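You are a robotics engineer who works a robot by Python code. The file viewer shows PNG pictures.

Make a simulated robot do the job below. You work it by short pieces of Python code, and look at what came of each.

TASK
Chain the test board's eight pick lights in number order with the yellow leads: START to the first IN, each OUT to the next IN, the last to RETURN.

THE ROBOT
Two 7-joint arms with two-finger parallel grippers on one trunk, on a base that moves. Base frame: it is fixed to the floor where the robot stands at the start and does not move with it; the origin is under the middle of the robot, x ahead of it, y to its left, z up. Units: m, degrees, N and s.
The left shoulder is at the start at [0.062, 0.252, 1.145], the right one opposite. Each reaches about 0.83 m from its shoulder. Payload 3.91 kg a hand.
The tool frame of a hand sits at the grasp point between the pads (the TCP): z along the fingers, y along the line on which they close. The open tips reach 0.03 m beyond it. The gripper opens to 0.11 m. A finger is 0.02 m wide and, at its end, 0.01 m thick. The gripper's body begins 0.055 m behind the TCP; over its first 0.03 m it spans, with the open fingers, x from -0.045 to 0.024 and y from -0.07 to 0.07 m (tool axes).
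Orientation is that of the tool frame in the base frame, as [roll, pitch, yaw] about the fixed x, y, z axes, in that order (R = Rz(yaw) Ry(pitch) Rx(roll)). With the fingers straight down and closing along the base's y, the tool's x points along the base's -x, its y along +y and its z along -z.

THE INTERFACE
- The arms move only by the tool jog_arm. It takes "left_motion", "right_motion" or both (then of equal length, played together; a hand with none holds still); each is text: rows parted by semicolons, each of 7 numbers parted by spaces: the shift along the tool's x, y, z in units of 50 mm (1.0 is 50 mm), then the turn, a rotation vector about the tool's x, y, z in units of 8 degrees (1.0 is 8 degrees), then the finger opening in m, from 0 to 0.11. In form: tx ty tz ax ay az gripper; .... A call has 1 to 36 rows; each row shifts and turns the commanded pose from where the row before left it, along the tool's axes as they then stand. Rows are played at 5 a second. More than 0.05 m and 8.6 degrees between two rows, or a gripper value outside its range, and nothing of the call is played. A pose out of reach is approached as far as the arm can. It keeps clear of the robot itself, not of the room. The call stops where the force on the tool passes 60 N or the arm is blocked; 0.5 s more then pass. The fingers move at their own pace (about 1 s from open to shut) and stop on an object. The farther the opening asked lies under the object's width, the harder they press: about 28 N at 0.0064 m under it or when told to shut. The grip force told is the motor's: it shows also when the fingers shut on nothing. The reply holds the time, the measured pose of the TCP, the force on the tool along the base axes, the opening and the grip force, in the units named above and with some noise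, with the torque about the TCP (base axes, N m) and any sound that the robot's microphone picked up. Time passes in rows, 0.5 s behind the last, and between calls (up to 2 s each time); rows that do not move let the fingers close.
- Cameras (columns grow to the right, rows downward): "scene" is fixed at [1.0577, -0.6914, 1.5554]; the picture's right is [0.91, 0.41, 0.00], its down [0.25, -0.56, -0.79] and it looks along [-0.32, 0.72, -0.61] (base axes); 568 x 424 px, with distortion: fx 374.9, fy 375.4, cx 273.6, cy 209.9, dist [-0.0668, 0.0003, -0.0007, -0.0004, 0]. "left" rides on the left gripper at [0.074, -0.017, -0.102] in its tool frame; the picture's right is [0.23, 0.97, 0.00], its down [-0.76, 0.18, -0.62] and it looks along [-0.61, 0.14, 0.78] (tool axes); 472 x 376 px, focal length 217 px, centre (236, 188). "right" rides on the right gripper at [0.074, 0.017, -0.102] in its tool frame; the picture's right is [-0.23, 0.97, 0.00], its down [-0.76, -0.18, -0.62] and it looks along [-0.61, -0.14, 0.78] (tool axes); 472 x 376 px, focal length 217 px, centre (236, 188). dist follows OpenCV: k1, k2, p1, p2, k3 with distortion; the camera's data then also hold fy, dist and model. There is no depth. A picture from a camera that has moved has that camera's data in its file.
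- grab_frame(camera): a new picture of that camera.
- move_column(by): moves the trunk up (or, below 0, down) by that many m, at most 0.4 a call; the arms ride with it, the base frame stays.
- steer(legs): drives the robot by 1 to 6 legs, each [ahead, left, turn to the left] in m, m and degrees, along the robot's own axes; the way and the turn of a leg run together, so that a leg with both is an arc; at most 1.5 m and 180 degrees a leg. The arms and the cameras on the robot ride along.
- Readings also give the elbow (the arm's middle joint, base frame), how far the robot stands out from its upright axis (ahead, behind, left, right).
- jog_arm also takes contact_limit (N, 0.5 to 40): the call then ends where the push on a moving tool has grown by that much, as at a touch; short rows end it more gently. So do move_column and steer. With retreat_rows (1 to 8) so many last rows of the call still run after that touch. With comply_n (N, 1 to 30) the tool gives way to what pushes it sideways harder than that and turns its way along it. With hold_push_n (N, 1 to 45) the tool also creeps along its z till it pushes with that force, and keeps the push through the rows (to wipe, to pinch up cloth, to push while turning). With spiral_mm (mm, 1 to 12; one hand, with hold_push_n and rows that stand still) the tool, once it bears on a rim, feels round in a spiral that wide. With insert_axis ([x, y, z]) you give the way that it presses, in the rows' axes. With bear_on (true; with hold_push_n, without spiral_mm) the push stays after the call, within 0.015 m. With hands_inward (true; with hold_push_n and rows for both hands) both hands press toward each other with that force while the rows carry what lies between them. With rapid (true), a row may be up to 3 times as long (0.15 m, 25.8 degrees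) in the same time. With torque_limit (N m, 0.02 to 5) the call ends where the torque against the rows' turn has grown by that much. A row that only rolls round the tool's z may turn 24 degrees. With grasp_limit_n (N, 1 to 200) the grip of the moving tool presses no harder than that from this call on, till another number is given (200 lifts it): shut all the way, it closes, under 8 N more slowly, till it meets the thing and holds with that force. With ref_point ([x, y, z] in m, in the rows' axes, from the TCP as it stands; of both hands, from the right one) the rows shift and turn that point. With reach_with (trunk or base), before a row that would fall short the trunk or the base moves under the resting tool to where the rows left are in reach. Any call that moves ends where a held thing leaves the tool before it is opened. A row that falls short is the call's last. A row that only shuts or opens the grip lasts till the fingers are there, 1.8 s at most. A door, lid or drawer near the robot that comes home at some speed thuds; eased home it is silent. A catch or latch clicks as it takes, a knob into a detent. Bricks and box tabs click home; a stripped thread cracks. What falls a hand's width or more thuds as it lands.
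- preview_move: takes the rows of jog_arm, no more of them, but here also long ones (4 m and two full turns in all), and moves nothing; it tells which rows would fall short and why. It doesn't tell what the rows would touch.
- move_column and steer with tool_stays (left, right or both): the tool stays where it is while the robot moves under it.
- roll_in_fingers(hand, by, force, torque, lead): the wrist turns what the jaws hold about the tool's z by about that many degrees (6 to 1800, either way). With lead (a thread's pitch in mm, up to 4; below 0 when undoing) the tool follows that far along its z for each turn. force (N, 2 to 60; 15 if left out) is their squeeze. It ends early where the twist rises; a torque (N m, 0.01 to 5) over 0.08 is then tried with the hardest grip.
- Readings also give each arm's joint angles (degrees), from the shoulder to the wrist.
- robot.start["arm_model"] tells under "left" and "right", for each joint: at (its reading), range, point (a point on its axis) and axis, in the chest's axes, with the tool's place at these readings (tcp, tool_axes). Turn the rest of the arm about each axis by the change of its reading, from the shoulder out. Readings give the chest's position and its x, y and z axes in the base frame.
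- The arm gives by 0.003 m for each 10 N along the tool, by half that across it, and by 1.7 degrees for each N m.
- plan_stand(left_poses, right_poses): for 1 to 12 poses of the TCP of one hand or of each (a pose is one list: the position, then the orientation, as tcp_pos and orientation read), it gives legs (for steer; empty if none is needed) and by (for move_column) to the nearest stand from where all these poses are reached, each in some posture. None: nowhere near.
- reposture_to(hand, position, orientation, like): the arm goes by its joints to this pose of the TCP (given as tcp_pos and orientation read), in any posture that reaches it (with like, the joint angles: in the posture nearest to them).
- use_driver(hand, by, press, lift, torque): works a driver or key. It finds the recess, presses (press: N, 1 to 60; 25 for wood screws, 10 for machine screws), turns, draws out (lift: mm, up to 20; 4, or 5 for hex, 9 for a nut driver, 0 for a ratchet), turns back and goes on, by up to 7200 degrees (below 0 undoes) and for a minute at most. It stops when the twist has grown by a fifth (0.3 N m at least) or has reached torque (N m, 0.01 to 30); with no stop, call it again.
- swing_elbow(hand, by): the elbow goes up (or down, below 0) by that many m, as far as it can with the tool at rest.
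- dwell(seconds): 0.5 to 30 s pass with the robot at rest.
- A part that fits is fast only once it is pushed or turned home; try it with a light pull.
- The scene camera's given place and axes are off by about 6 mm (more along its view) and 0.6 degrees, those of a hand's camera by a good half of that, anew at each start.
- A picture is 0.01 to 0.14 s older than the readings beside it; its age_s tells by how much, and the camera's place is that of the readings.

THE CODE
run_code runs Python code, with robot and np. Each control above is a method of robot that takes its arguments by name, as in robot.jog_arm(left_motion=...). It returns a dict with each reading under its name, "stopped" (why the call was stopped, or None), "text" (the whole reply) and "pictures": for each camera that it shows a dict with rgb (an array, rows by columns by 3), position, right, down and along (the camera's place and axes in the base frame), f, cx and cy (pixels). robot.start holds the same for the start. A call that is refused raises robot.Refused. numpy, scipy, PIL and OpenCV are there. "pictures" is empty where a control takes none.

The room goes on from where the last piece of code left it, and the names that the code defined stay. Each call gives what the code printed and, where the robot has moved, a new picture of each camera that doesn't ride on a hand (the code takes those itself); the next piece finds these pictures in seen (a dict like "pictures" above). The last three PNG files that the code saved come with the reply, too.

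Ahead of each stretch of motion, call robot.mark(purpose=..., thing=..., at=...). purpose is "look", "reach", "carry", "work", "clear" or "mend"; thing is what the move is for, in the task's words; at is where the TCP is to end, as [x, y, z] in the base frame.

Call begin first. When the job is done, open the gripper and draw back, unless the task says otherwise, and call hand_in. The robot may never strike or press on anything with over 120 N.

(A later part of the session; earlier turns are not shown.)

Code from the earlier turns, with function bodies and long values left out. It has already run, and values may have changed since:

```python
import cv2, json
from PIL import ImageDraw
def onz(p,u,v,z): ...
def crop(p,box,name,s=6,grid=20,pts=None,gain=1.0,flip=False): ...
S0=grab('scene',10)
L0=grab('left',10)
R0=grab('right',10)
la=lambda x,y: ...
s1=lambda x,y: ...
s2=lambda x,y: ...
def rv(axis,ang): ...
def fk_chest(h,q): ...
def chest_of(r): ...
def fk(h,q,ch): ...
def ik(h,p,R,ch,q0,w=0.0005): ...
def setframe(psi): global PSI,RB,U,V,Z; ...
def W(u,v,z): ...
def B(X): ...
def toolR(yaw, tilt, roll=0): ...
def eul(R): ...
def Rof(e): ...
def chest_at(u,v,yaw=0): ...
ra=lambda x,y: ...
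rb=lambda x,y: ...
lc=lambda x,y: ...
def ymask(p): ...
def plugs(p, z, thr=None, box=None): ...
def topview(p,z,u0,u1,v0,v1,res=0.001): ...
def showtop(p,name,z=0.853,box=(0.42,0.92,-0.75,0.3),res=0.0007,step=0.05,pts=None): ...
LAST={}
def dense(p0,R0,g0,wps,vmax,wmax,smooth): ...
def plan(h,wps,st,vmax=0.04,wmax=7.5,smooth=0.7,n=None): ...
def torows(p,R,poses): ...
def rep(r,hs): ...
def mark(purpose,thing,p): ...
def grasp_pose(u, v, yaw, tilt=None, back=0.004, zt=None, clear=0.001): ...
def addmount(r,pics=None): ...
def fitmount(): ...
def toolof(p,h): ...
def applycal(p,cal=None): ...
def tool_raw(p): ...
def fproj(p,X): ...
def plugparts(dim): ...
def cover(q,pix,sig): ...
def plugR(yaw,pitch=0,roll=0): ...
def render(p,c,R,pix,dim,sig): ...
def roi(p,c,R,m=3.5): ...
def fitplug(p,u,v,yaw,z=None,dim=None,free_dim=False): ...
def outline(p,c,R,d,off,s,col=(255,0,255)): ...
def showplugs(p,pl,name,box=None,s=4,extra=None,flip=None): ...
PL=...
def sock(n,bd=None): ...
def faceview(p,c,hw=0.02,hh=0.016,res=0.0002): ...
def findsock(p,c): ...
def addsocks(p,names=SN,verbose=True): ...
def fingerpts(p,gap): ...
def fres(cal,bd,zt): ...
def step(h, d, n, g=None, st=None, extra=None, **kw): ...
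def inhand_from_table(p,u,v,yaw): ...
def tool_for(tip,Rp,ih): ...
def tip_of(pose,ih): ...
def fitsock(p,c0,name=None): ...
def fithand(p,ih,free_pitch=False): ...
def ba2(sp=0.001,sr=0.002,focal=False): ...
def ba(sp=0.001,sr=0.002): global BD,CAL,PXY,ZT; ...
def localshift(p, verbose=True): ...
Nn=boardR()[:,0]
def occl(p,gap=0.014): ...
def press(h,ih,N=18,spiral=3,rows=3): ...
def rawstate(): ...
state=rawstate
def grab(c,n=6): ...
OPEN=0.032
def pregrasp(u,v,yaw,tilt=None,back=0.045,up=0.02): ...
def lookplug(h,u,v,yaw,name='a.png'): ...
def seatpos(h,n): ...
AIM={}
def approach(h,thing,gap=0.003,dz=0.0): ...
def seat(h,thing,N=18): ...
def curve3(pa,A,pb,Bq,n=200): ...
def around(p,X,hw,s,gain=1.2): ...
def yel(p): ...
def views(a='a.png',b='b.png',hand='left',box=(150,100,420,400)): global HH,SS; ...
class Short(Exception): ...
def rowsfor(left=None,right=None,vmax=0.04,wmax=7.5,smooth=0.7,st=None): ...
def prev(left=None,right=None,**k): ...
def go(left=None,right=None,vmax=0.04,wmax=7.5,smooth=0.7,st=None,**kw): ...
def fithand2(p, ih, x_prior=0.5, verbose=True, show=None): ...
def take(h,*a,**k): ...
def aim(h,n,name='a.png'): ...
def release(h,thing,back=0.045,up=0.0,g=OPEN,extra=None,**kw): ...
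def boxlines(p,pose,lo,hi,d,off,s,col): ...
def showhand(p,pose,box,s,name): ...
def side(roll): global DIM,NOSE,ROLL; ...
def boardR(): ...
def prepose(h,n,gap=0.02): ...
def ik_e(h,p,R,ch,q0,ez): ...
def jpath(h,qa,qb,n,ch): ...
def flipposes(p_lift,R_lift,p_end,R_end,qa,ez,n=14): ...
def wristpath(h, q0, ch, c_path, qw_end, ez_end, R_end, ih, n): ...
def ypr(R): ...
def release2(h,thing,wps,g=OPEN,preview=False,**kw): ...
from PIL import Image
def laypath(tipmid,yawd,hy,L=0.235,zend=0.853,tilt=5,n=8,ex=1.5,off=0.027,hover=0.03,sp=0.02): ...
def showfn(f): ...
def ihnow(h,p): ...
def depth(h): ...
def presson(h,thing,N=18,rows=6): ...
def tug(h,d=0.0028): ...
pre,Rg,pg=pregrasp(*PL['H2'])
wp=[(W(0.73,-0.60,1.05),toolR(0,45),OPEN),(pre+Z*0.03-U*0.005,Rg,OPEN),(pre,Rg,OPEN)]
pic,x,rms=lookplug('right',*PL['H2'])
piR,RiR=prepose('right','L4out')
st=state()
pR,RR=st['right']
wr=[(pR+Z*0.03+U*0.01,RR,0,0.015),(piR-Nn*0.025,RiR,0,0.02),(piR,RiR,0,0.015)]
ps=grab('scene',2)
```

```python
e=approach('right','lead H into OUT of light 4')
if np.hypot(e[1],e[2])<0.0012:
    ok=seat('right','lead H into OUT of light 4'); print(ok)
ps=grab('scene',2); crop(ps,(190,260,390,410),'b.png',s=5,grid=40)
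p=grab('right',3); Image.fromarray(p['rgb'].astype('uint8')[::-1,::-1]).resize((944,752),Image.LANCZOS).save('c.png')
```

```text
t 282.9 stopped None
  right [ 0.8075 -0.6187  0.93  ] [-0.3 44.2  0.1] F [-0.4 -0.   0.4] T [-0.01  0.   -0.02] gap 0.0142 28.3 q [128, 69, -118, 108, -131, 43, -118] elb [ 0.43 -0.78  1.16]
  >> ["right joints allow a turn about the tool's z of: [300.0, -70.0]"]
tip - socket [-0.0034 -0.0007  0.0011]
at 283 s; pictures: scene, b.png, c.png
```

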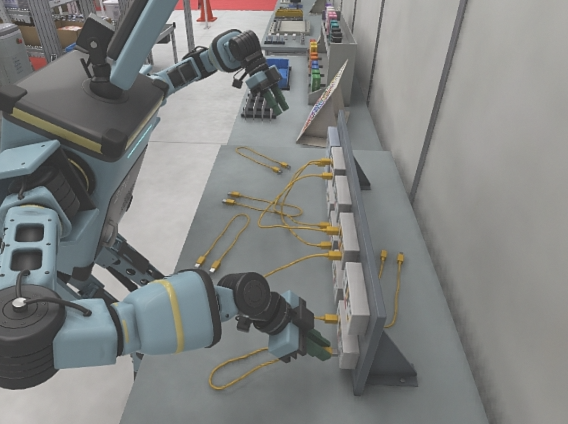

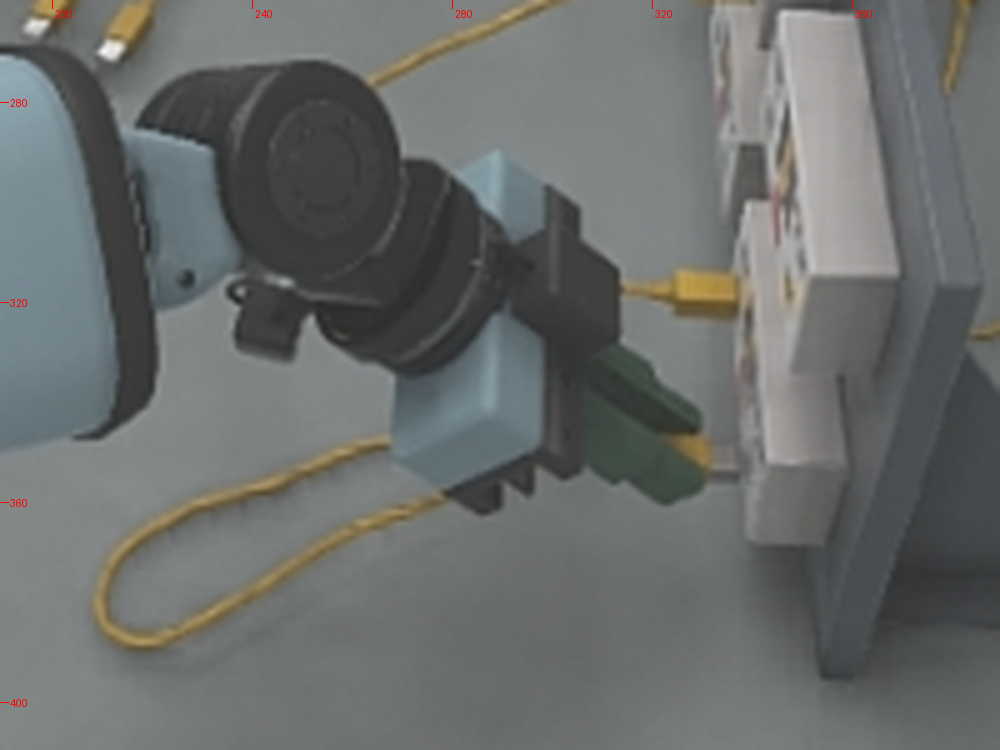

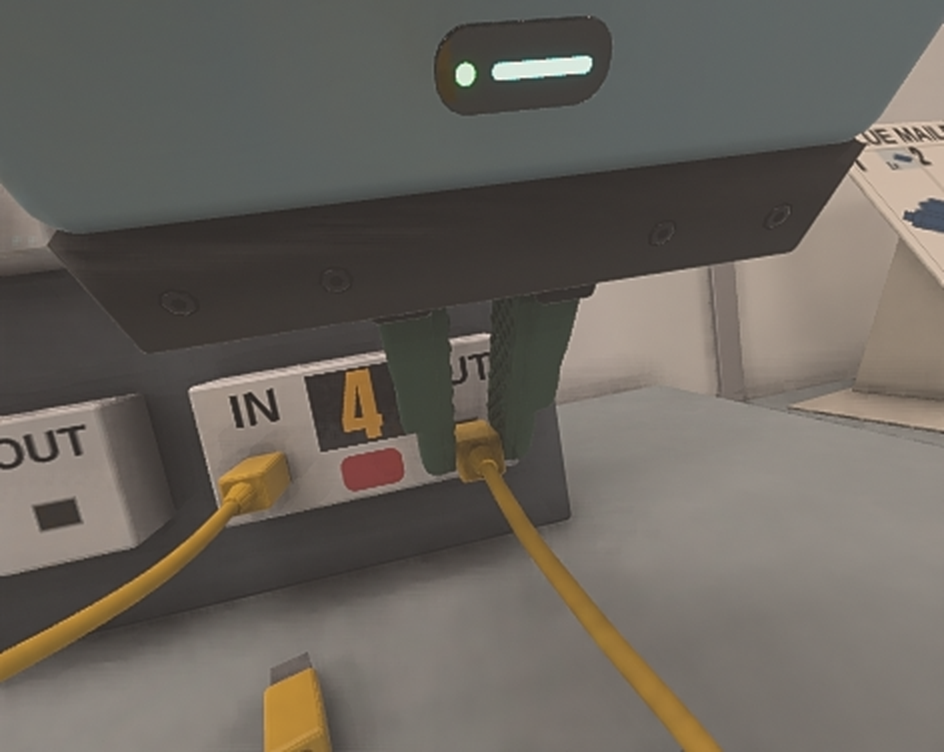

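```python
ok=seat('right','lead H into OUT of light 4'); print(ok)
p=grab('right',4); Image.fromarray(p['rgb'].astype('uint8')[::-1,::-1]).resize((944,752),Image.LANCZOS).save('c.png')
```

```text
t 286.9 stopped stopped in row 3 (right hand): it sank and bears again, or is held from two sides; the commanded pose is now the measured one
  right [ 0.8252 -0.6183  0.9313] [-0.5 41.2  0.1] F [-3.2  0.1  0.2] T [-0.03 -0.01  0.01] gap 0.0142 27.9 q [128, 65, -117, 104, -124, 44, -123] elb [ 0.45 -0.77  1.16]
  >> ["right joints allow a turn about the tool's z of: [310.0, -60.0]", 'the right tool went since the first touch: [0.0087, 0.0036, 0.0017]', 'heard: snap', 'stopped in row 3 (right hand): it sank and bears again, or is held from two sides; the commanded pose is now the measured one']
seated tip - socket [ 0.0125 -0.0008 -0.    ]
t 287.9 stopped None
  right [ 0.8251 -0.6181  0.9311] [-0.5 41.5  0.1] F [ 2.2 -0.9  1. ] T [-0.04 -0.22 -0.05] gap 0.0142 28.2 q [128, 65, -117, 104, -125, 44, -122] elb [ 0.45 -0.77  1.16]
  >> ["right joints allow a turn about the tool's z of: [310.0, -60.0]"]
after pull [ 0.0123 -0.0002  0.0002]
True
at 288 s; pictures: scene, c.png
```

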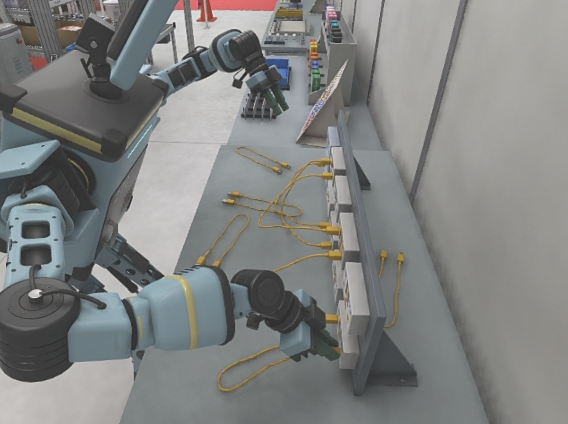

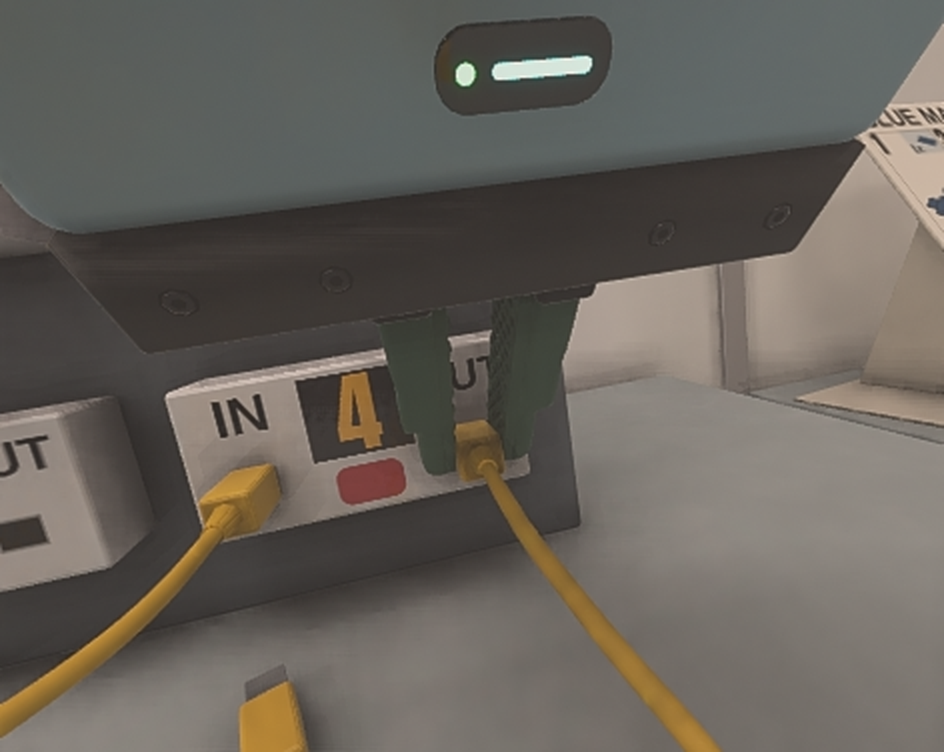

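```python
def fl(x,y,s=2): return (472-x/s-0.5,376-y/s-0.5)
a=B(onz(p,*fl(265,670),0.8506)); b=B(onz(p,*fl(267,692),0.8532))
print(a,b)
best=None
for yw in (0,15,30):
    u0=b[0]-0.0125*np.cos(np.radians(yw)); v0=b[1]-0.0125*np.sin(np.radians(yw))
    try:
        xx,rm=fitplug(p,u0,v0,yw); print(xx,rm)
        if best is None or rm<best[1]: best=(xx,rm)
    except Exception as ex: print(ex)
ps=grab('scene',3); showtop(ps,'b.png',z=0.846,box=(0.42,0.92,-0.8,-0.2),res=0.0007)
```

```text
[ 0.8359 -0.5382  0.8506] [ 0.8235 -0.5428  0.8532]
[ 0.8129 -0.546  19.0052] 0.058
[ 0.8129 -0.546  19.0052] 0.058
[ 0.8129 -0.546  19.0052] 0.058
at 288 s; pictures: b.png
```

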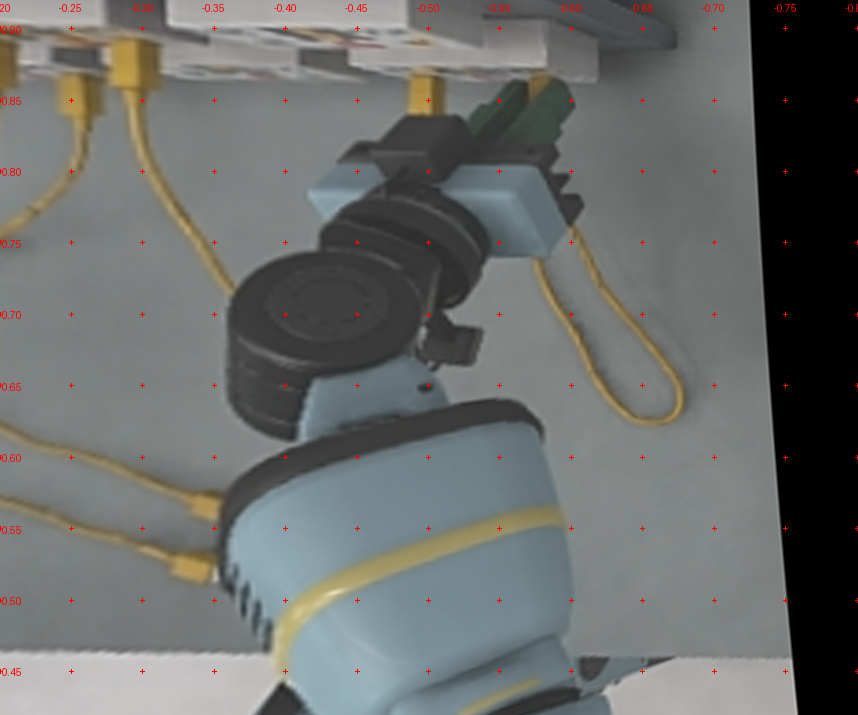

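```python
PL['H1']=best[0]
pre,Rg,pg=pregrasp(0.8129,-0.546,26)
wp=[(pre+Z*0.025-U*0.003-V*0.012,toolR(20,45),OPEN),(pre,Rg,OPEN)]
n_,t_=prev(right=[(W(0.795,-0.618,0.97),toolR(0,42),OPEN)]+wp+[(pg,Rg,OPEN)]); print(np.round(B(pre),3),t_)
if 'every row' in t_:
    release('right','lead H',back=0.045,up=0.0)
    mark('reach','second plug of lead H',pg)
    r=go(right=wp)
    pic,x,rms=lookplug('right',*PL['H1'])
    Image.fromarray(pic['rgb'].astype('uint8')[::-1,::-1]).resize((944,752),Image.LANCZOS).save('c.png')
    ps=grab('scene',2); crop(ps,(190,260,390,410),'b.png',s=5,grid=40)
```

```text
[ 0.766 -0.569  0.921] every row is in reach
t 289.7 stopped None
  right [ 0.7939 -0.6187  0.9643] [-0.4 41.1  0.1] F [-0.5 -0.2 -1.3] T [ 0.01 -0.04  0.01] gap 0.0321 0.0 q [132, 71, -115, 111, -122, 50, -125] elb [ 0.42 -0.78  1.17]
  >> ["right joints allow a turn about the tool's z of: [300.0, -50.0]"]
t 291.4 stopped None
  right [ 0.7658 -0.5701  0.9221] [25.9 45.1  0.1] F [ 0.  -0.2 -0.2] T [ 0.01 -0.01  0.01] gap 0.0321 0.1 q [131, 74, -122, 114, -114, 29, -152] elb [ 0.4  -0.79  1.15]
  >> ["right joints allow a turn about the tool's z of: [330.0, -30.0]"]
plug [ 0.813  -0.5452 19.3772] rms 0.082 shift mm [0.1 0.8]
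at 292 s; pictures: scene, a.png, c.png, b.png
```

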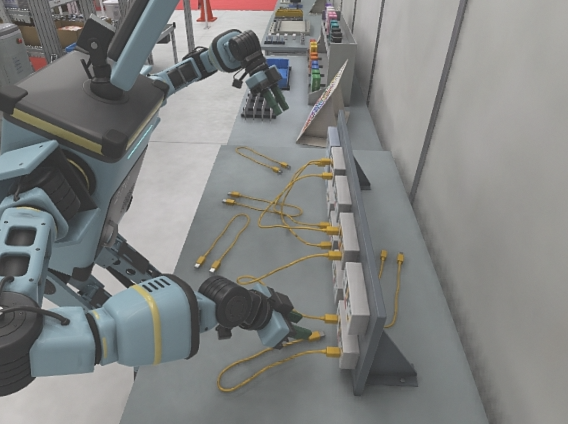

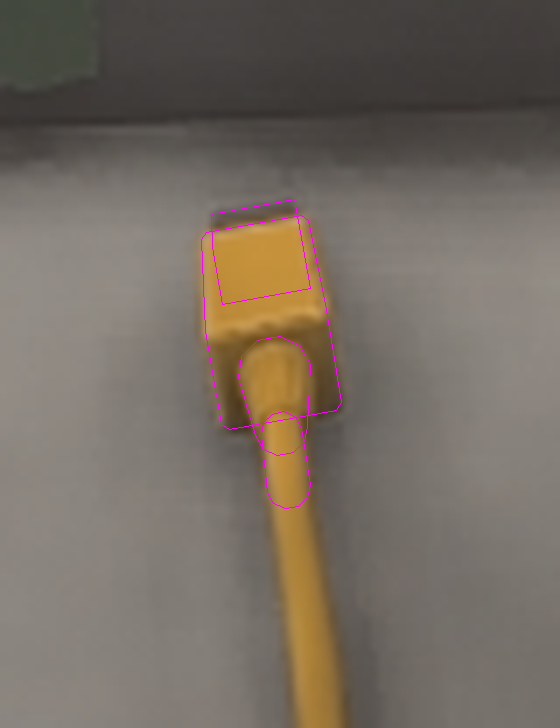

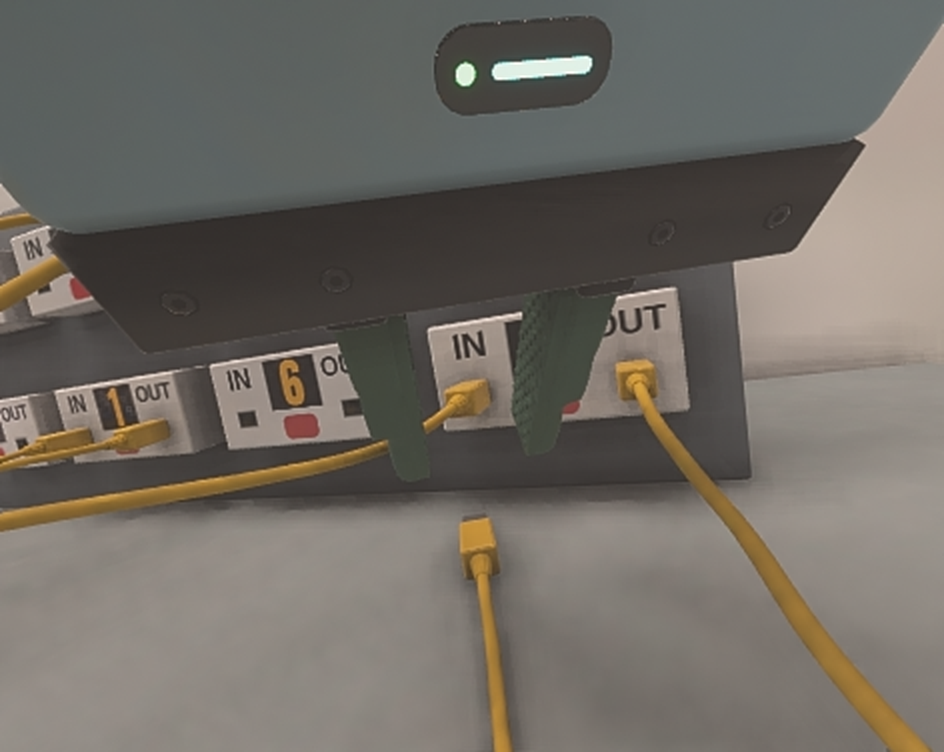

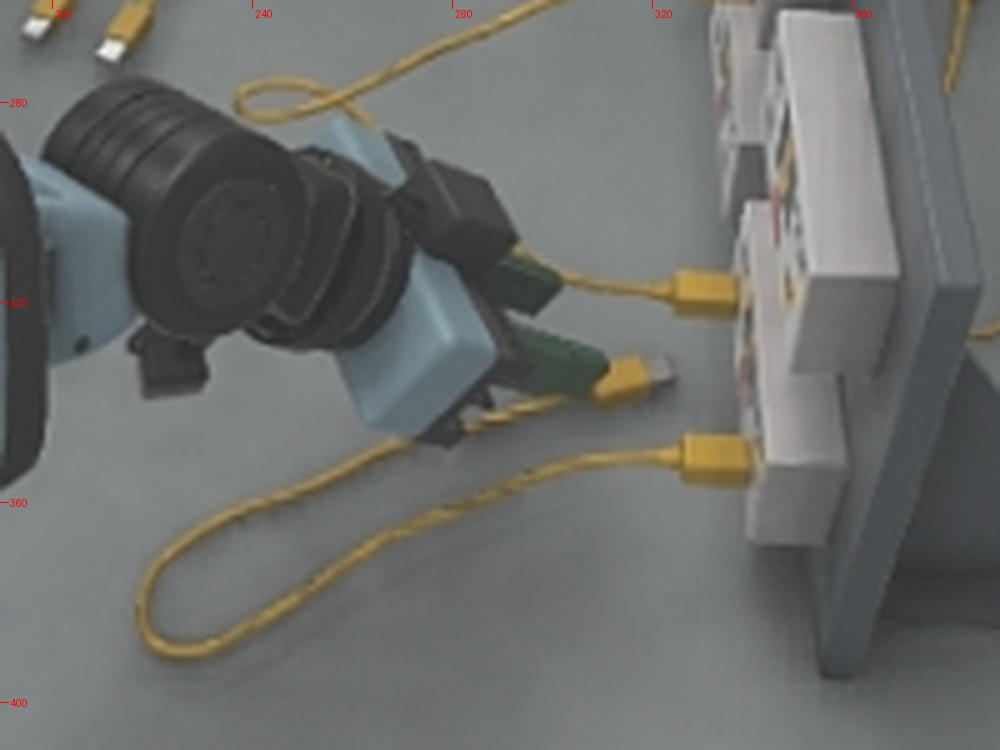

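```python
xx=np.array([x[0],x[1],25.0])
out=take('right',xx,'second plug of lead H',back=0.0045,clear=0.0002,name='b.png')
piR,RiR=prepose('right','U4in'); print(np.round(B(piR),3),ypr(RiR))
st=state(); pR,RR=st['right']
g=LAST['r']['right_finger_gap']
if 0.0134<g<0.015:
    wr=[(pR-RR[:,2]*0.06-V*0.005,RR,0,0.015),(W(0.745,-0.57,0.98),toolR(12,45),0,0.025),(piR-Nn*0.03,RiR,0,0.02),(piR,RiR,0,0.015)]
    mark('carry','lead H to IN of light 5',piR)
    r=go(right=wr)
    aim('right','U4in','a.png'); print(AIM.get('rightok'))
    ps=grab('scene',2); crop(ps,(190,220,390,410),'c.png',s=5,grid=40)
```

```text
t 293.5 stopped None
  right [ 0.7965 -0.551   0.8682] [25.3 45.   0.2] F [-0.2 -0.3  0.1] T [-0.03 -0.02 -0.04] gap 0.0139 27.7 q [120, 65, -119, 106, -126, 24, -140] elb [ 0.45 -0.77  1.14]
  >> ["right joints allow a turn about the tool's z of: [360.0, -60.0]"]
plug in tool [ 0.0043 -0.0005  0.0261] yaw 23.417278142485756 25.3 0.116
ahead of tip corner mm 1.2 corner z 0.8397
[ 0.796 -0.544  1.034] [-0.3 45.  -0. ]
t 297.3 stopped None
  right [ 0.7968 -0.5428  1.0333] [-0.3 45.  -0.1] F [-0.5 -0.1 -0.7] T [ 0.04 -0.    0.  ] gap 0.0139 27.7 q [136, 64, -109, 117, -123, 60, -114] elb [ 0.45 -0.77  1.19]
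  >> ["right joints allow a turn about the tool's z of: [300.0, -60.0]"]
in hand: table [-0.01  0.48  0.09 -0.81] now [-0.01  0.42 -0.   -1.74]
board shift mm [ 1.2  -0.73  0.15] ['L3out', 'U4out'] res [ 0.1  0.  -0.1 -0.1]
socket shift v,z mm [ 0.08 -0.02] sd [0.07 0.08] rms 0.035 hi/lo 132 44
tip - socket [-0.0207 -0.0002 -0.0024] socket - model [ 1.2 -0.6  0.1]
True
at 297 s; pictures: scene, b.png, a.png, c.png
```

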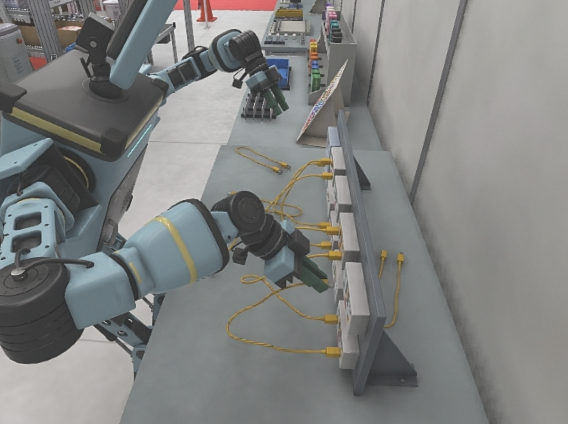

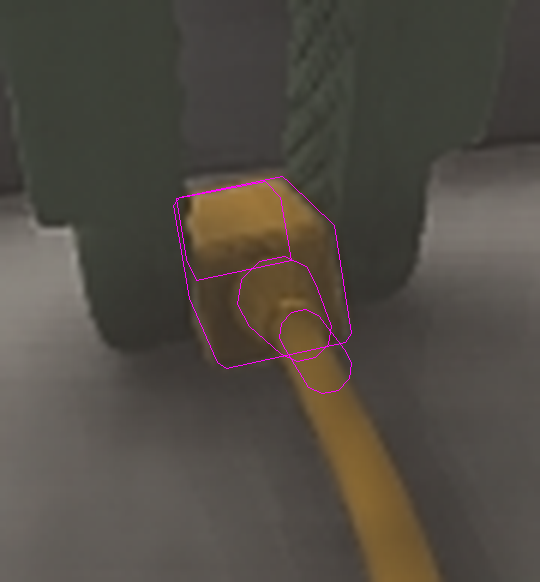

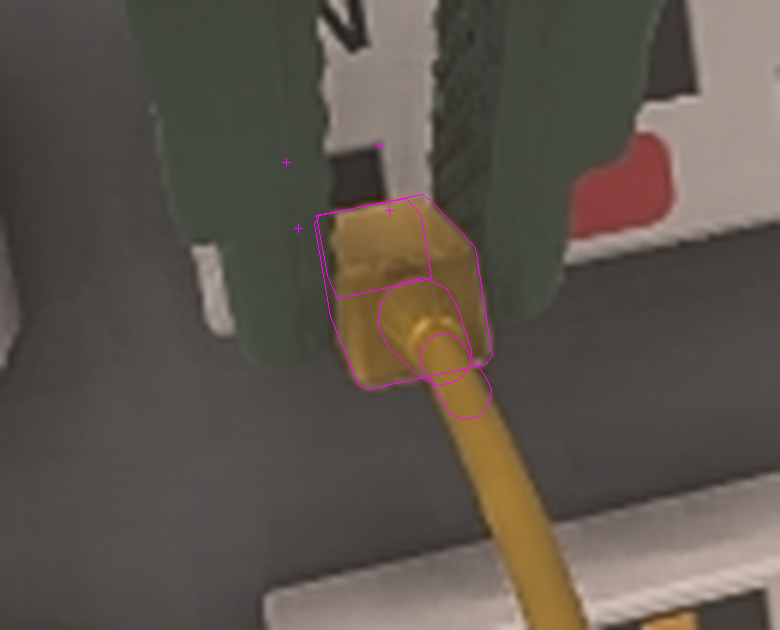

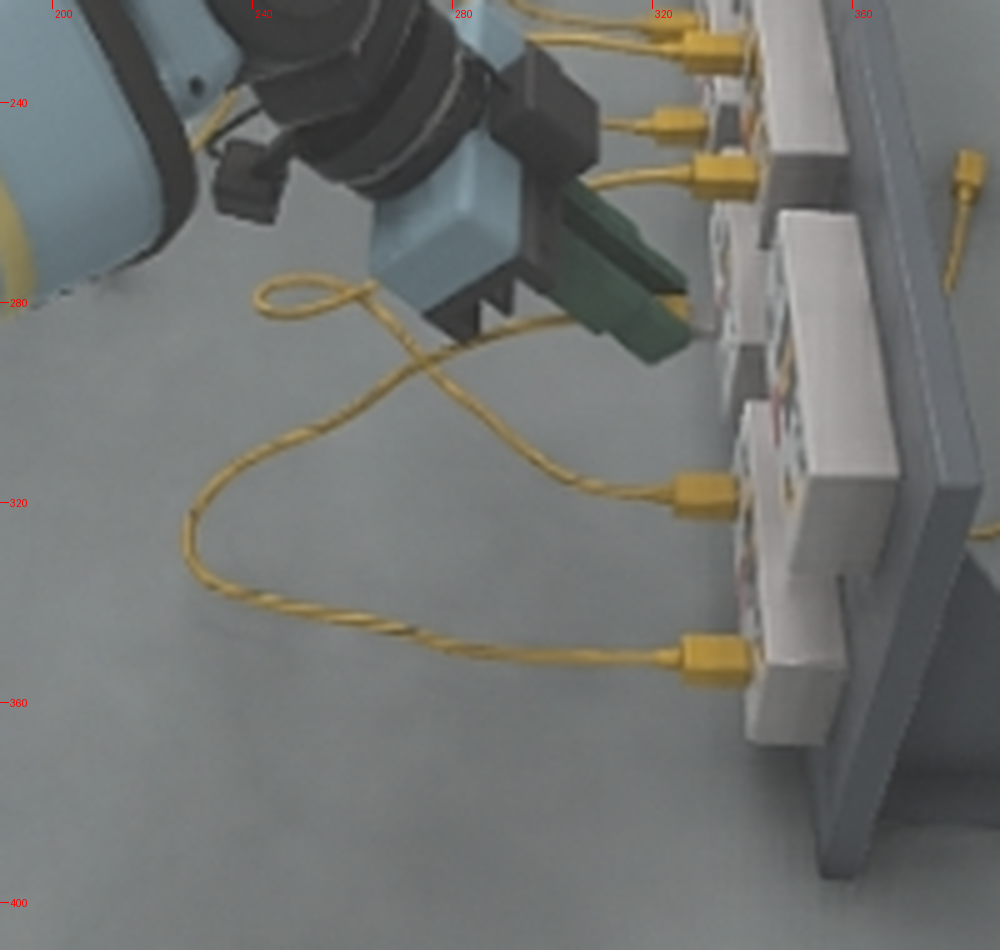

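```python
e=approach('right','lead H into IN of light 5')
if np.hypot(e[1],e[2])<0.0016:
    ok=seat('right','lead H into IN of light 5'); print(ok)
ps=grab('scene',4); showtop(ps,'b.png',z=0.846,box=(0.42,1.12,-0.75,0.25),res=0.0009)
```

```text
t 298.6 stopped None
  right [ 0.8136 -0.5435  1.0384] [-0.2 44.4 -0.1] F [-0.9 -0.4 -0.7] T [-0.01  0.01  0.  ] gap 0.0139 27.4 q [136, 61, -109, 113, -121, 60, -117] elb [ 0.46 -0.76  1.2 ]
  >> ["right joints allow a turn about the tool's z of: [300.0, -60.0]"]
tip - socket [-0.0026 -0.0013  0.0007]
t 303.8 stopped stopped in row 3 (right hand): it sank and bears again, or is held from two sides; the commanded pose is now the measured one
  right [ 0.827  -0.5433  1.0386] [-0.3 41.1  0.3] F [-4.3 -0.6  1.1] T [-0.    0.02 -0.03] gap 0.0139 27.7 q [135, 58, -108, 108, -115, 60, -122] elb [ 0.47 -0.75  1.2 ]
  >> ["right joints allow a turn about the tool's z of: [300.0, -50.0]", 'the right tool went since the first touch: [0.0058, 0.0021, 0.0017]', 'heard: snap', 'stopped in row 3 (right hand): it sank and bears again, or is held from two sides; the commanded pose is now the measured one']
seated tip - socket [ 0.0096 -0.0005  0.0005]
t 304.8 stopped None
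  right [ 0.8268 -0.5433  1.0384] [-0.2 41.5  0.4] F [2.3 0.3 0.6] T [-0.   -0.21  0.  ] gap 0.0139 27.8 q [135, 59, -108, 108, -115, 60, -121] elb [ 0.47 -0.75  1.2 ]
  >> ["right joints allow a turn about the tool's z of: [300.0, -50.0]"]
after pull [ 0.0099 -0.0008  0.0005]
True
at 305 s; pictures: scene, b.png
```

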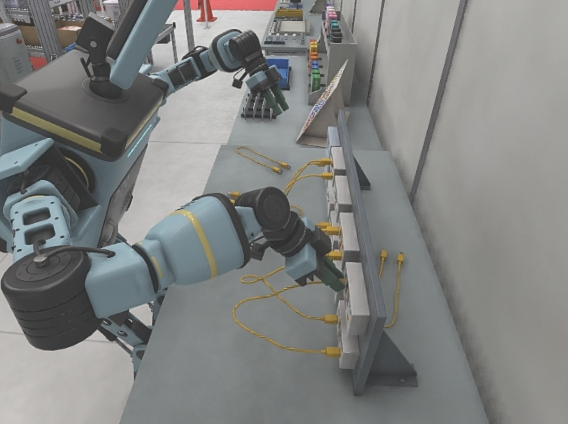

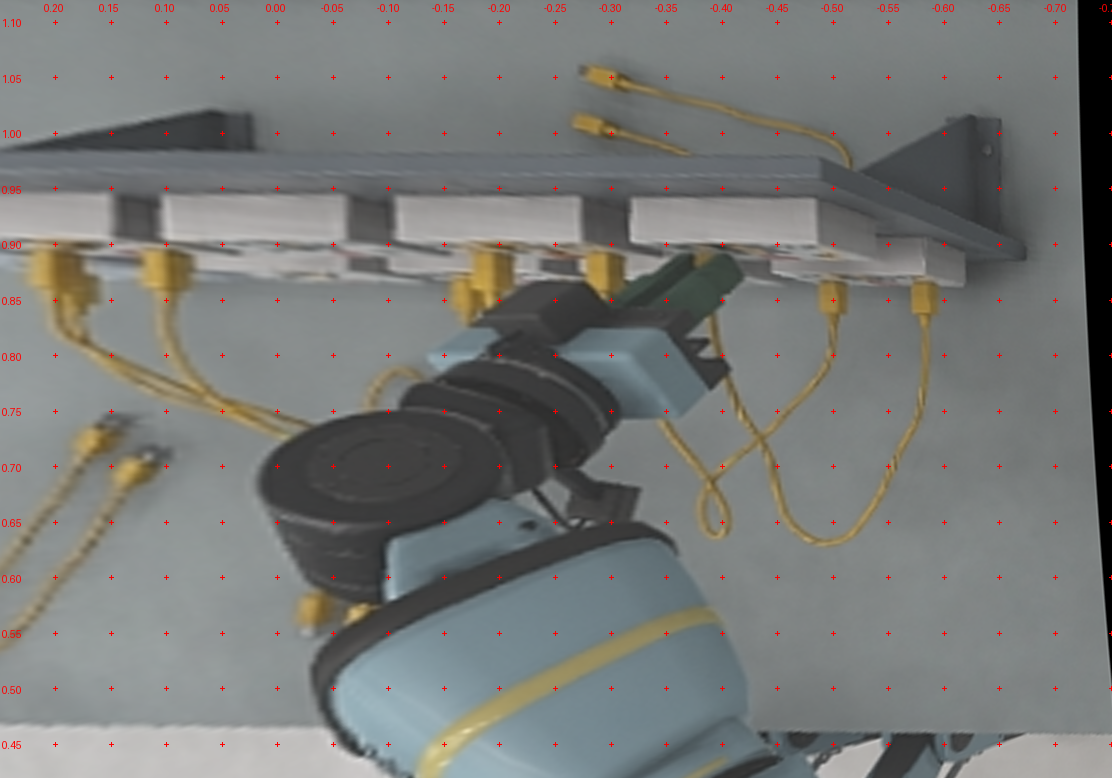

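```python
for f in [chest_at,chest_of,fk,ik,ik_e,fk_chest]: showfn(f)
print(json.dumps(robot.start['arm_model']['right'],default=lambda o: np.round(o,3).tolist())[:1500])
r=LAST['r']; print(B(r['chest position']),r['chest axes'],r['trunk travel left (down, up)'],r['stands out'],r['robot x, y, heading'])
crop(ps,(340,150,540,424),'a.png',s=4,grid=20)
```

```text
== chest_at (u, v, yaw=0)

 
 RB rv + NULL build_list (0, 0, 1) list_extend np radians + NULL|self yaw call1 call2 @ ->R chest_of + NULL robot start call1 ->c0 
 W + NULL u, v 0 call3 R, c0 0 [] @ + R, c0 1 [] @ build_tuple return_value
== chest_of (r)

 np array + NULL|self r 'chest position' [] call1 np array + NULL|self r 'chest axes' [] call1 T build_tuple return_value
== fk (h, q, ch)

 
 fk_chest + NULL h, q call2 unpack_sequence ->p, R ->pts, ch 0 [] ch 1 [] p @ + ch 1 [] R @ pts get_iter x swap build_list swap get_iter to L2 ->x, ch 0 [] ch 1 [] x @ + list_append to L1 end_for swap ->x build_tuple return_value 
 swap 
 swap ->x reraise
== ik (h, p, R, ch, q0, w=0.0005)

 h p R ch q0 w 
 
 np array + NULL|self AM h [] 'range' [] call1 ->rg np clip + NULL|self q0 rg None None build_slice 0 build_tuple [] 1 + rg None None build_slice 1 build_tuple [] 1 - call3 ->q0 
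 R ch h p q0 w build_tuple <code object f at 0x7f98e9ff8030, file "code7", line 16> make_function closure ->f 
 least_squares + NULL f q0 rg None None build_slice 0 build_tuple [] rg None None build_slice 1 build_tuple [] build_tuple 60 ('bounds', 'max_nfev') call4 ->s 
 s x np linalg norm + NULL|self s fun None 6 binary_slice call1 build_tuple return_value
== ik_e (h, p, R, ch, q0, ez)

 h p R ch ez 
 
 np array + NULL|self AM h [] 'range' [] call1 ->rg np clip + NULL|self q0, rg None None build_slice 0 build_tuple [] 1 + rg None None build_slice 1 build_tuple [] 1 - call3 ->q0 
 R ch ez h p build_tuple <code object f at 0x7f98e9ff9d70, file "code63", line 4> make_function closure ->f 
 least_squares + NULL f, q0 rg None None build_slice 0 build_tuple [] rg None None build_slice 1 build_tuple [] build_tuple 80 ('bounds', 'max_nfev') call4 ->s 
 s x np linalg norm + NULL|self s fun None 6 binary_slice call1 build_tuple return_value
== fk_chest (h, q)

 
 AM h [] ->m np eye + NULL|self 3 call1 ->R np zeros + NULL|self 3 call1 ->t build_list ->pts 
 range + NULL 7 call1 get_iter to L2 ->i 
 np array + NULL|self m 'point' [] i [] call1 ->p, pts append + NULL|self R, p @ t + call1 
 rv + NULL m 'axis' [] i [] np radians + NULL|self q, i [] m 'at' [] i [] - call1 call2 ->Ri 
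 R, p Ri, p @ - @ t + ->t, R Ri @ ->R to L1 
 end_for 
 R np array + NULL|self m 'tcp' [] call1 @ t + R np array + NULL|self m 'tool_axes' [] call1 T @ pts build_tuple return_value
{"at": [154.6, 20.89, -85.65, 74.69, -57.36, 115.16, -117.3], "range": [[-66.0, 170.0], [-23.0, 147.0], [-147.0, 147.0], [2.0, 144.0], [-164.0, 164.0], [-115.0, 115.0], [-172.0, 172.0]], "point": [[0.02, -0.182, 0.0], [0.02, -0.252, 0.0], [0.06, -0.2876, 0.0843], [0.1559, -0.3427, 0.2915], [0.1852, -0.2814, 0.3685], [0.2243, -0.1134, 0.4864], [0.2483, -0.1134, 0.4369]], "axis": [[0.0, -1.0, 0.0], [0.9033, 0.0, -0.429], [0.4008, -0.3566, 0.8439], [-0.9123, -0.0708, 0.4033], [0.1869, 0.8043, 0.5641], [-0.7988, 0.4587, -0.3893], [0.4381, 0.0, -0.8989]], "slides": [false, false, false, false, false, false, false], "tcp": [0.3075, -0.1134, 0.3156], "tool_axes": [[-0.8989, 0.0, -0.4381], [0.0, 1.0, 0.0], [0.4381, 0.0, -0.8989]]}
[ 0.2638 -0.2292  1.1518] [[0.8386, 0.3193, -0.4414], [-0.3559, 0.9345, -0.0001], [0.4125, 0.1571, 0.8973]] [-0.406, 0.108] [0.634, 0.288, 0.632, 0.596] [0.2851, -0.138, 20.6]
at 305 s; pictures: a.png
```

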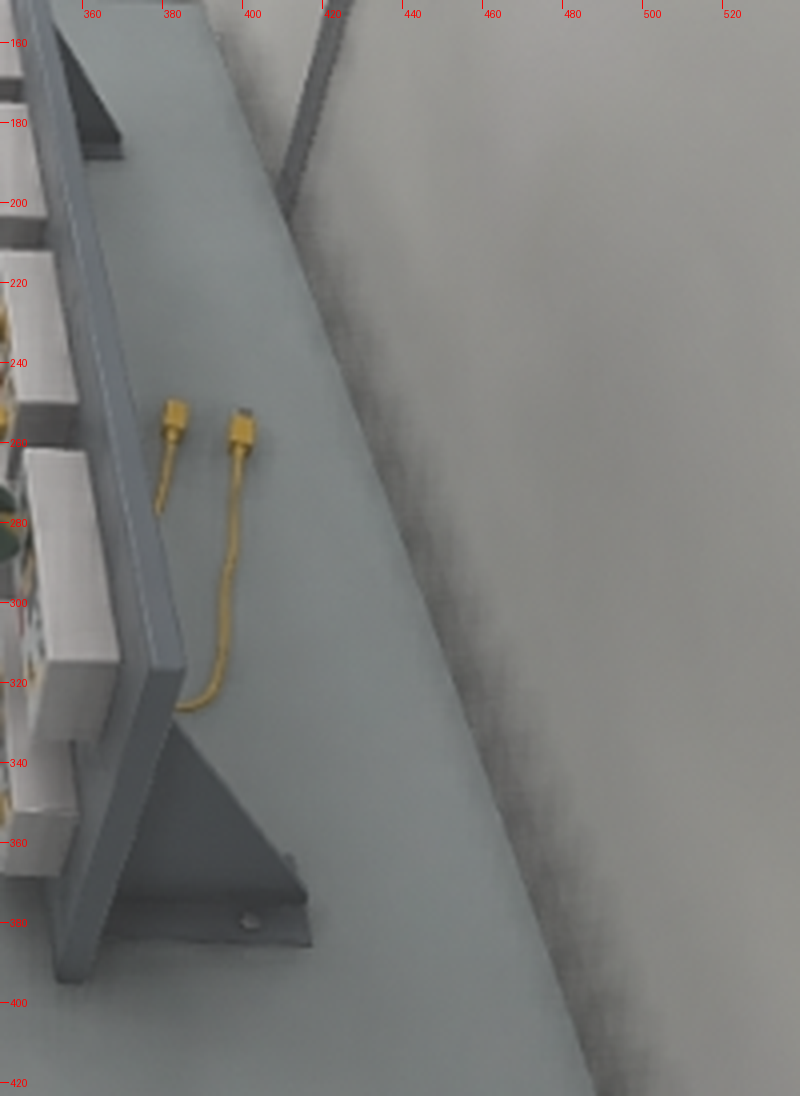

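```python
def sv(p,name,s=2,flip=False,gain=1.0):
    a=np.clip(p['rgb']*gain,0,255).astype('uint8')
    if flip: a=a[::-1,::-1]
    Image.fromarray(a).resize((a.shape[1]*s,a.shape[0]*s),Image.LANCZOS).save(name)
sv(S0,'a.png',2,gain=1.3); sv(L0,'b.png',2,True,1.2); sv(R0,'c.png',2,True,1.2)
print(robot.start['stands out'],robot.start['chest position'],robot.start['trunk travel left (down, up)'])
print(np.round(B(np.zeros(3)),3), np.round(B(L0['position']),3), np.round(B(R0['position']),3))
```

```text
[0.508, 0.288, 0.515, 0.413] [0.0438, 0.0005, 1.1548] [-0.408, 0.106]
[0. 0. 0.] [0.287 0.068 1.389] [ 0.326 -0.224  1.404]
at 305 s; pictures: a.png, b.png, c.png
```

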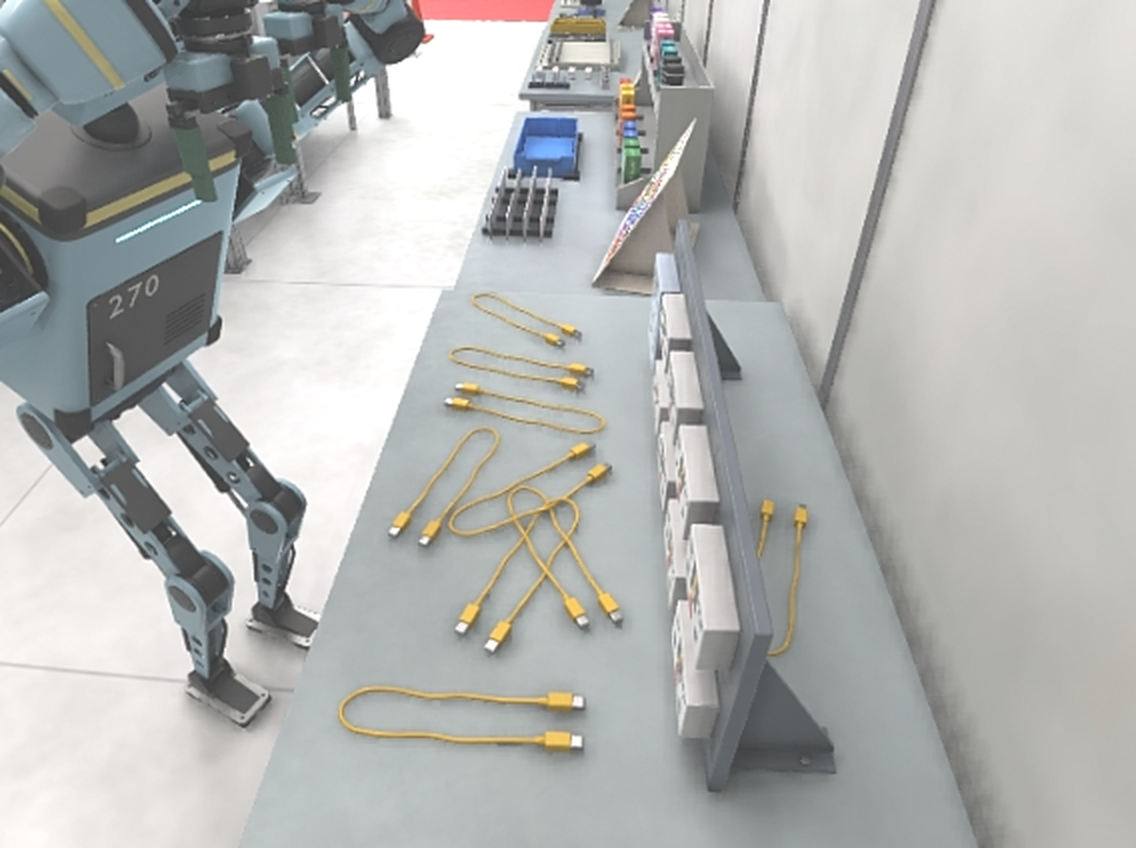

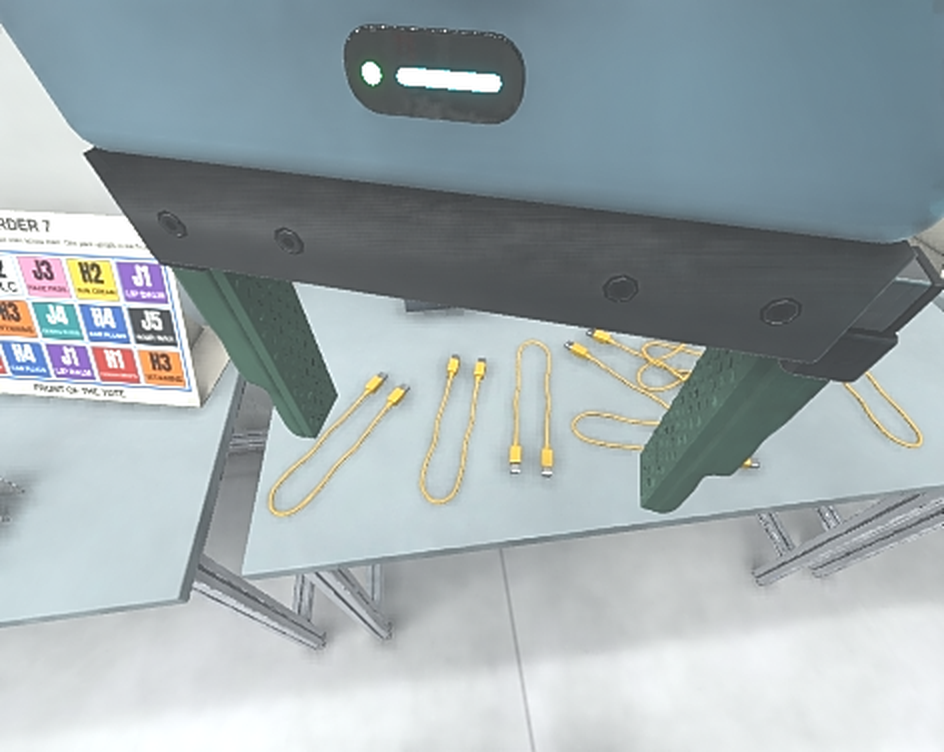

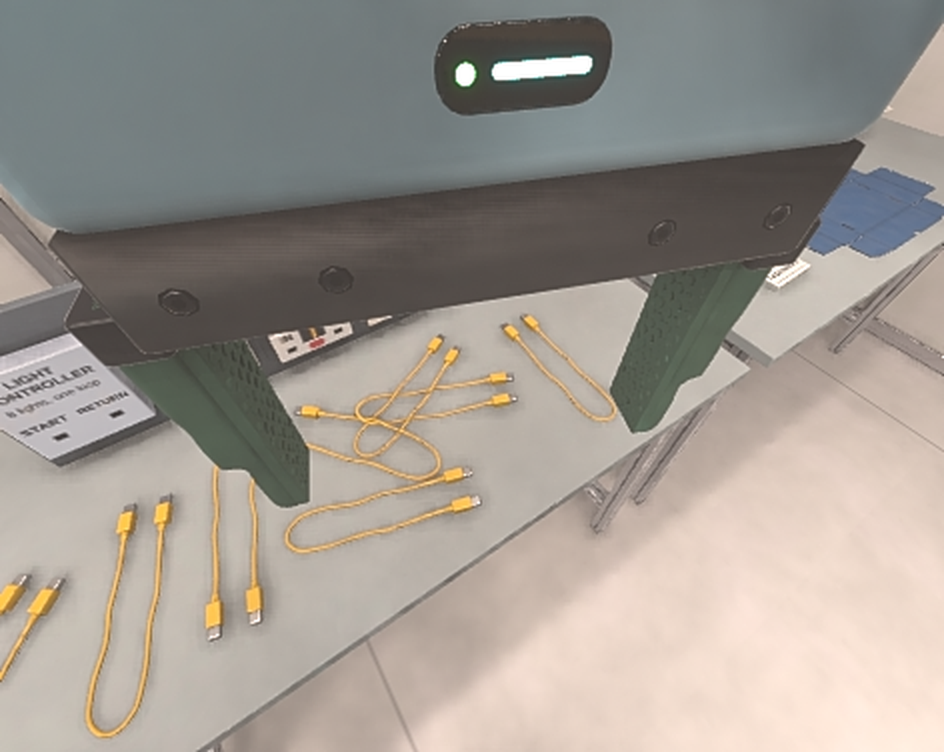

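```python
r=LAST['r']; ch=chest_of(r); q=np.array(r['right_joint angles'])
pT,RT,pts=fk('right',q,ch)
for i,x_ in enumerate(pts): print(i,np.round(B(x_),3))
print(np.round(B(pT),3),np.round(B(r['right_tcp_pos']),3),np.round(B(r['right_elbow']),3))
wc=pts[5]; ax=pts[4]-pts[5]; ax/=np.linalg.norm(ax)
ps=grab('scene',3)
im=Image.fromarray(ps['rgb'].astype('uint8')).resize((568*4,424*4),Image.LANCZOS); d=ImageDraw.Draw(im)
def P4(X): 
    a=fproj(ps,np.atleast_2d(X))[0]; return ((a[0]+0.5)*4,(a[1]+0.5)*4)
for s_ in np.arange(-0.05,0.33,0.025):
    c_=wc+ax*s_; view=c_-np.array(ps['position']); n1=np.cross(ax,view); n1/=np.linalg.norm(n1)
    for rr,col in [(0,'red'),(0.04,'lime'),(0.05,'yellow'),(0.06,'cyan'),(0.07,'magenta'),(0.08,'white')]:
        for sg in (1,-1):
            x_,y_=P4(c_+sg*rr*n1); d.ellipse([x_-2,y_-2,x_+2,y_+2],fill=col)
    x_,y_=P4(c_); d.text((x_+4,y_),'%d'%round(s_*1000),fill='red')
im.crop((0,600,1400,1500)).save('a.png')
```

```text
0 [ 0.283 -0.411  1.143]
1 [ 0.283 -0.481  1.143]
2 [ 0.332 -0.566  1.16 ]
3 [ 0.473 -0.75   1.199]
4 [ 0.562 -0.697  1.197]
5 [ 0.702 -0.543  1.182]
6 [ 0.738 -0.543  1.14 ]
[ 0.828 -0.543  1.039] [ 0.827 -0.543  1.038] [ 0.472 -0.752  1.198]
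at 305 s; pictures: a.png
```

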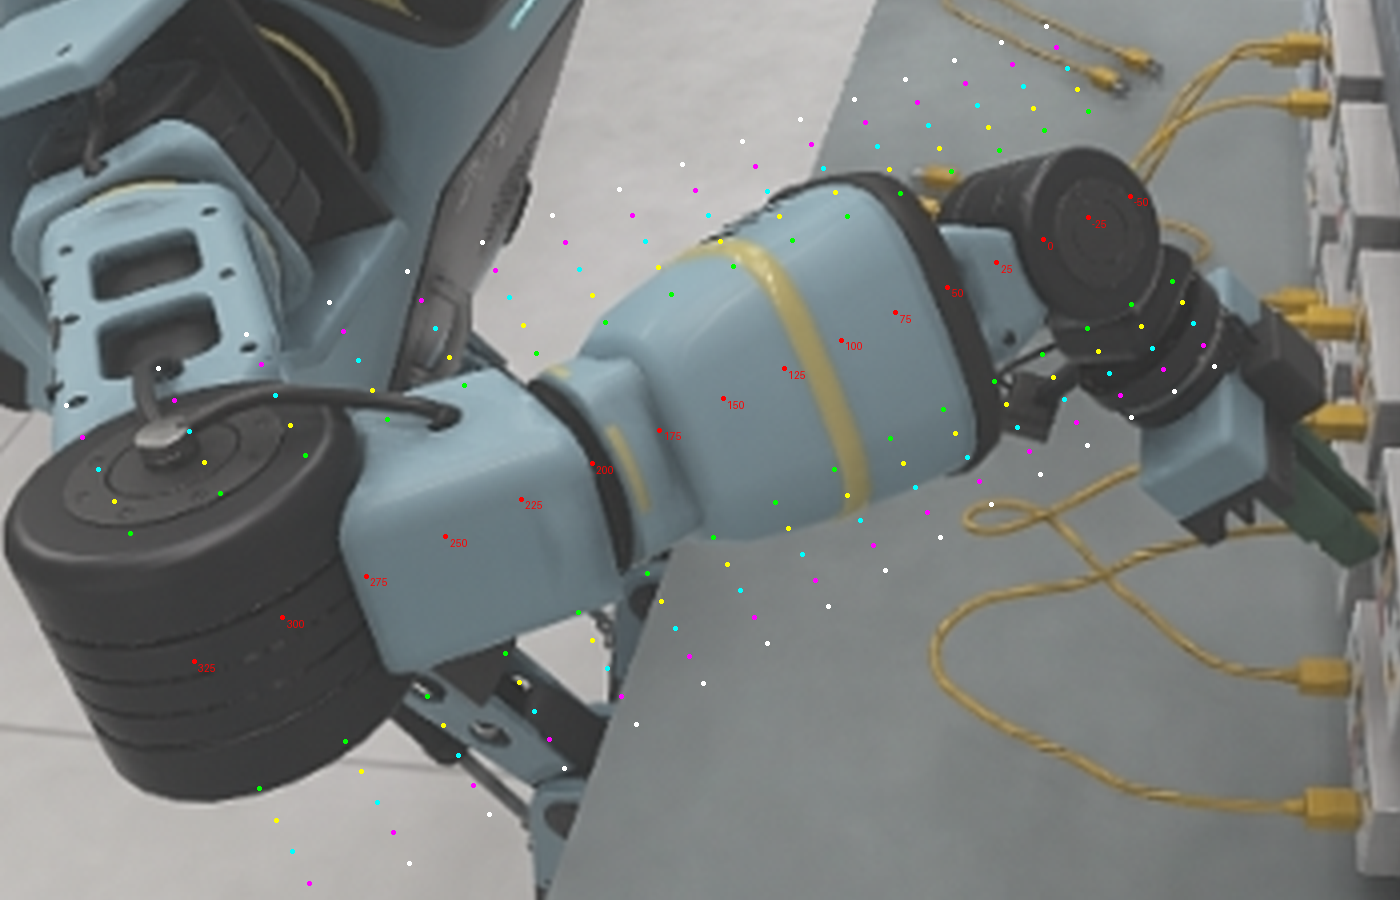

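```python
crop(S0,(0,60,170,330),'a.png',s=5,grid=20,gain=1.3)
```

```text
at 305 s; pictures: a.png
```

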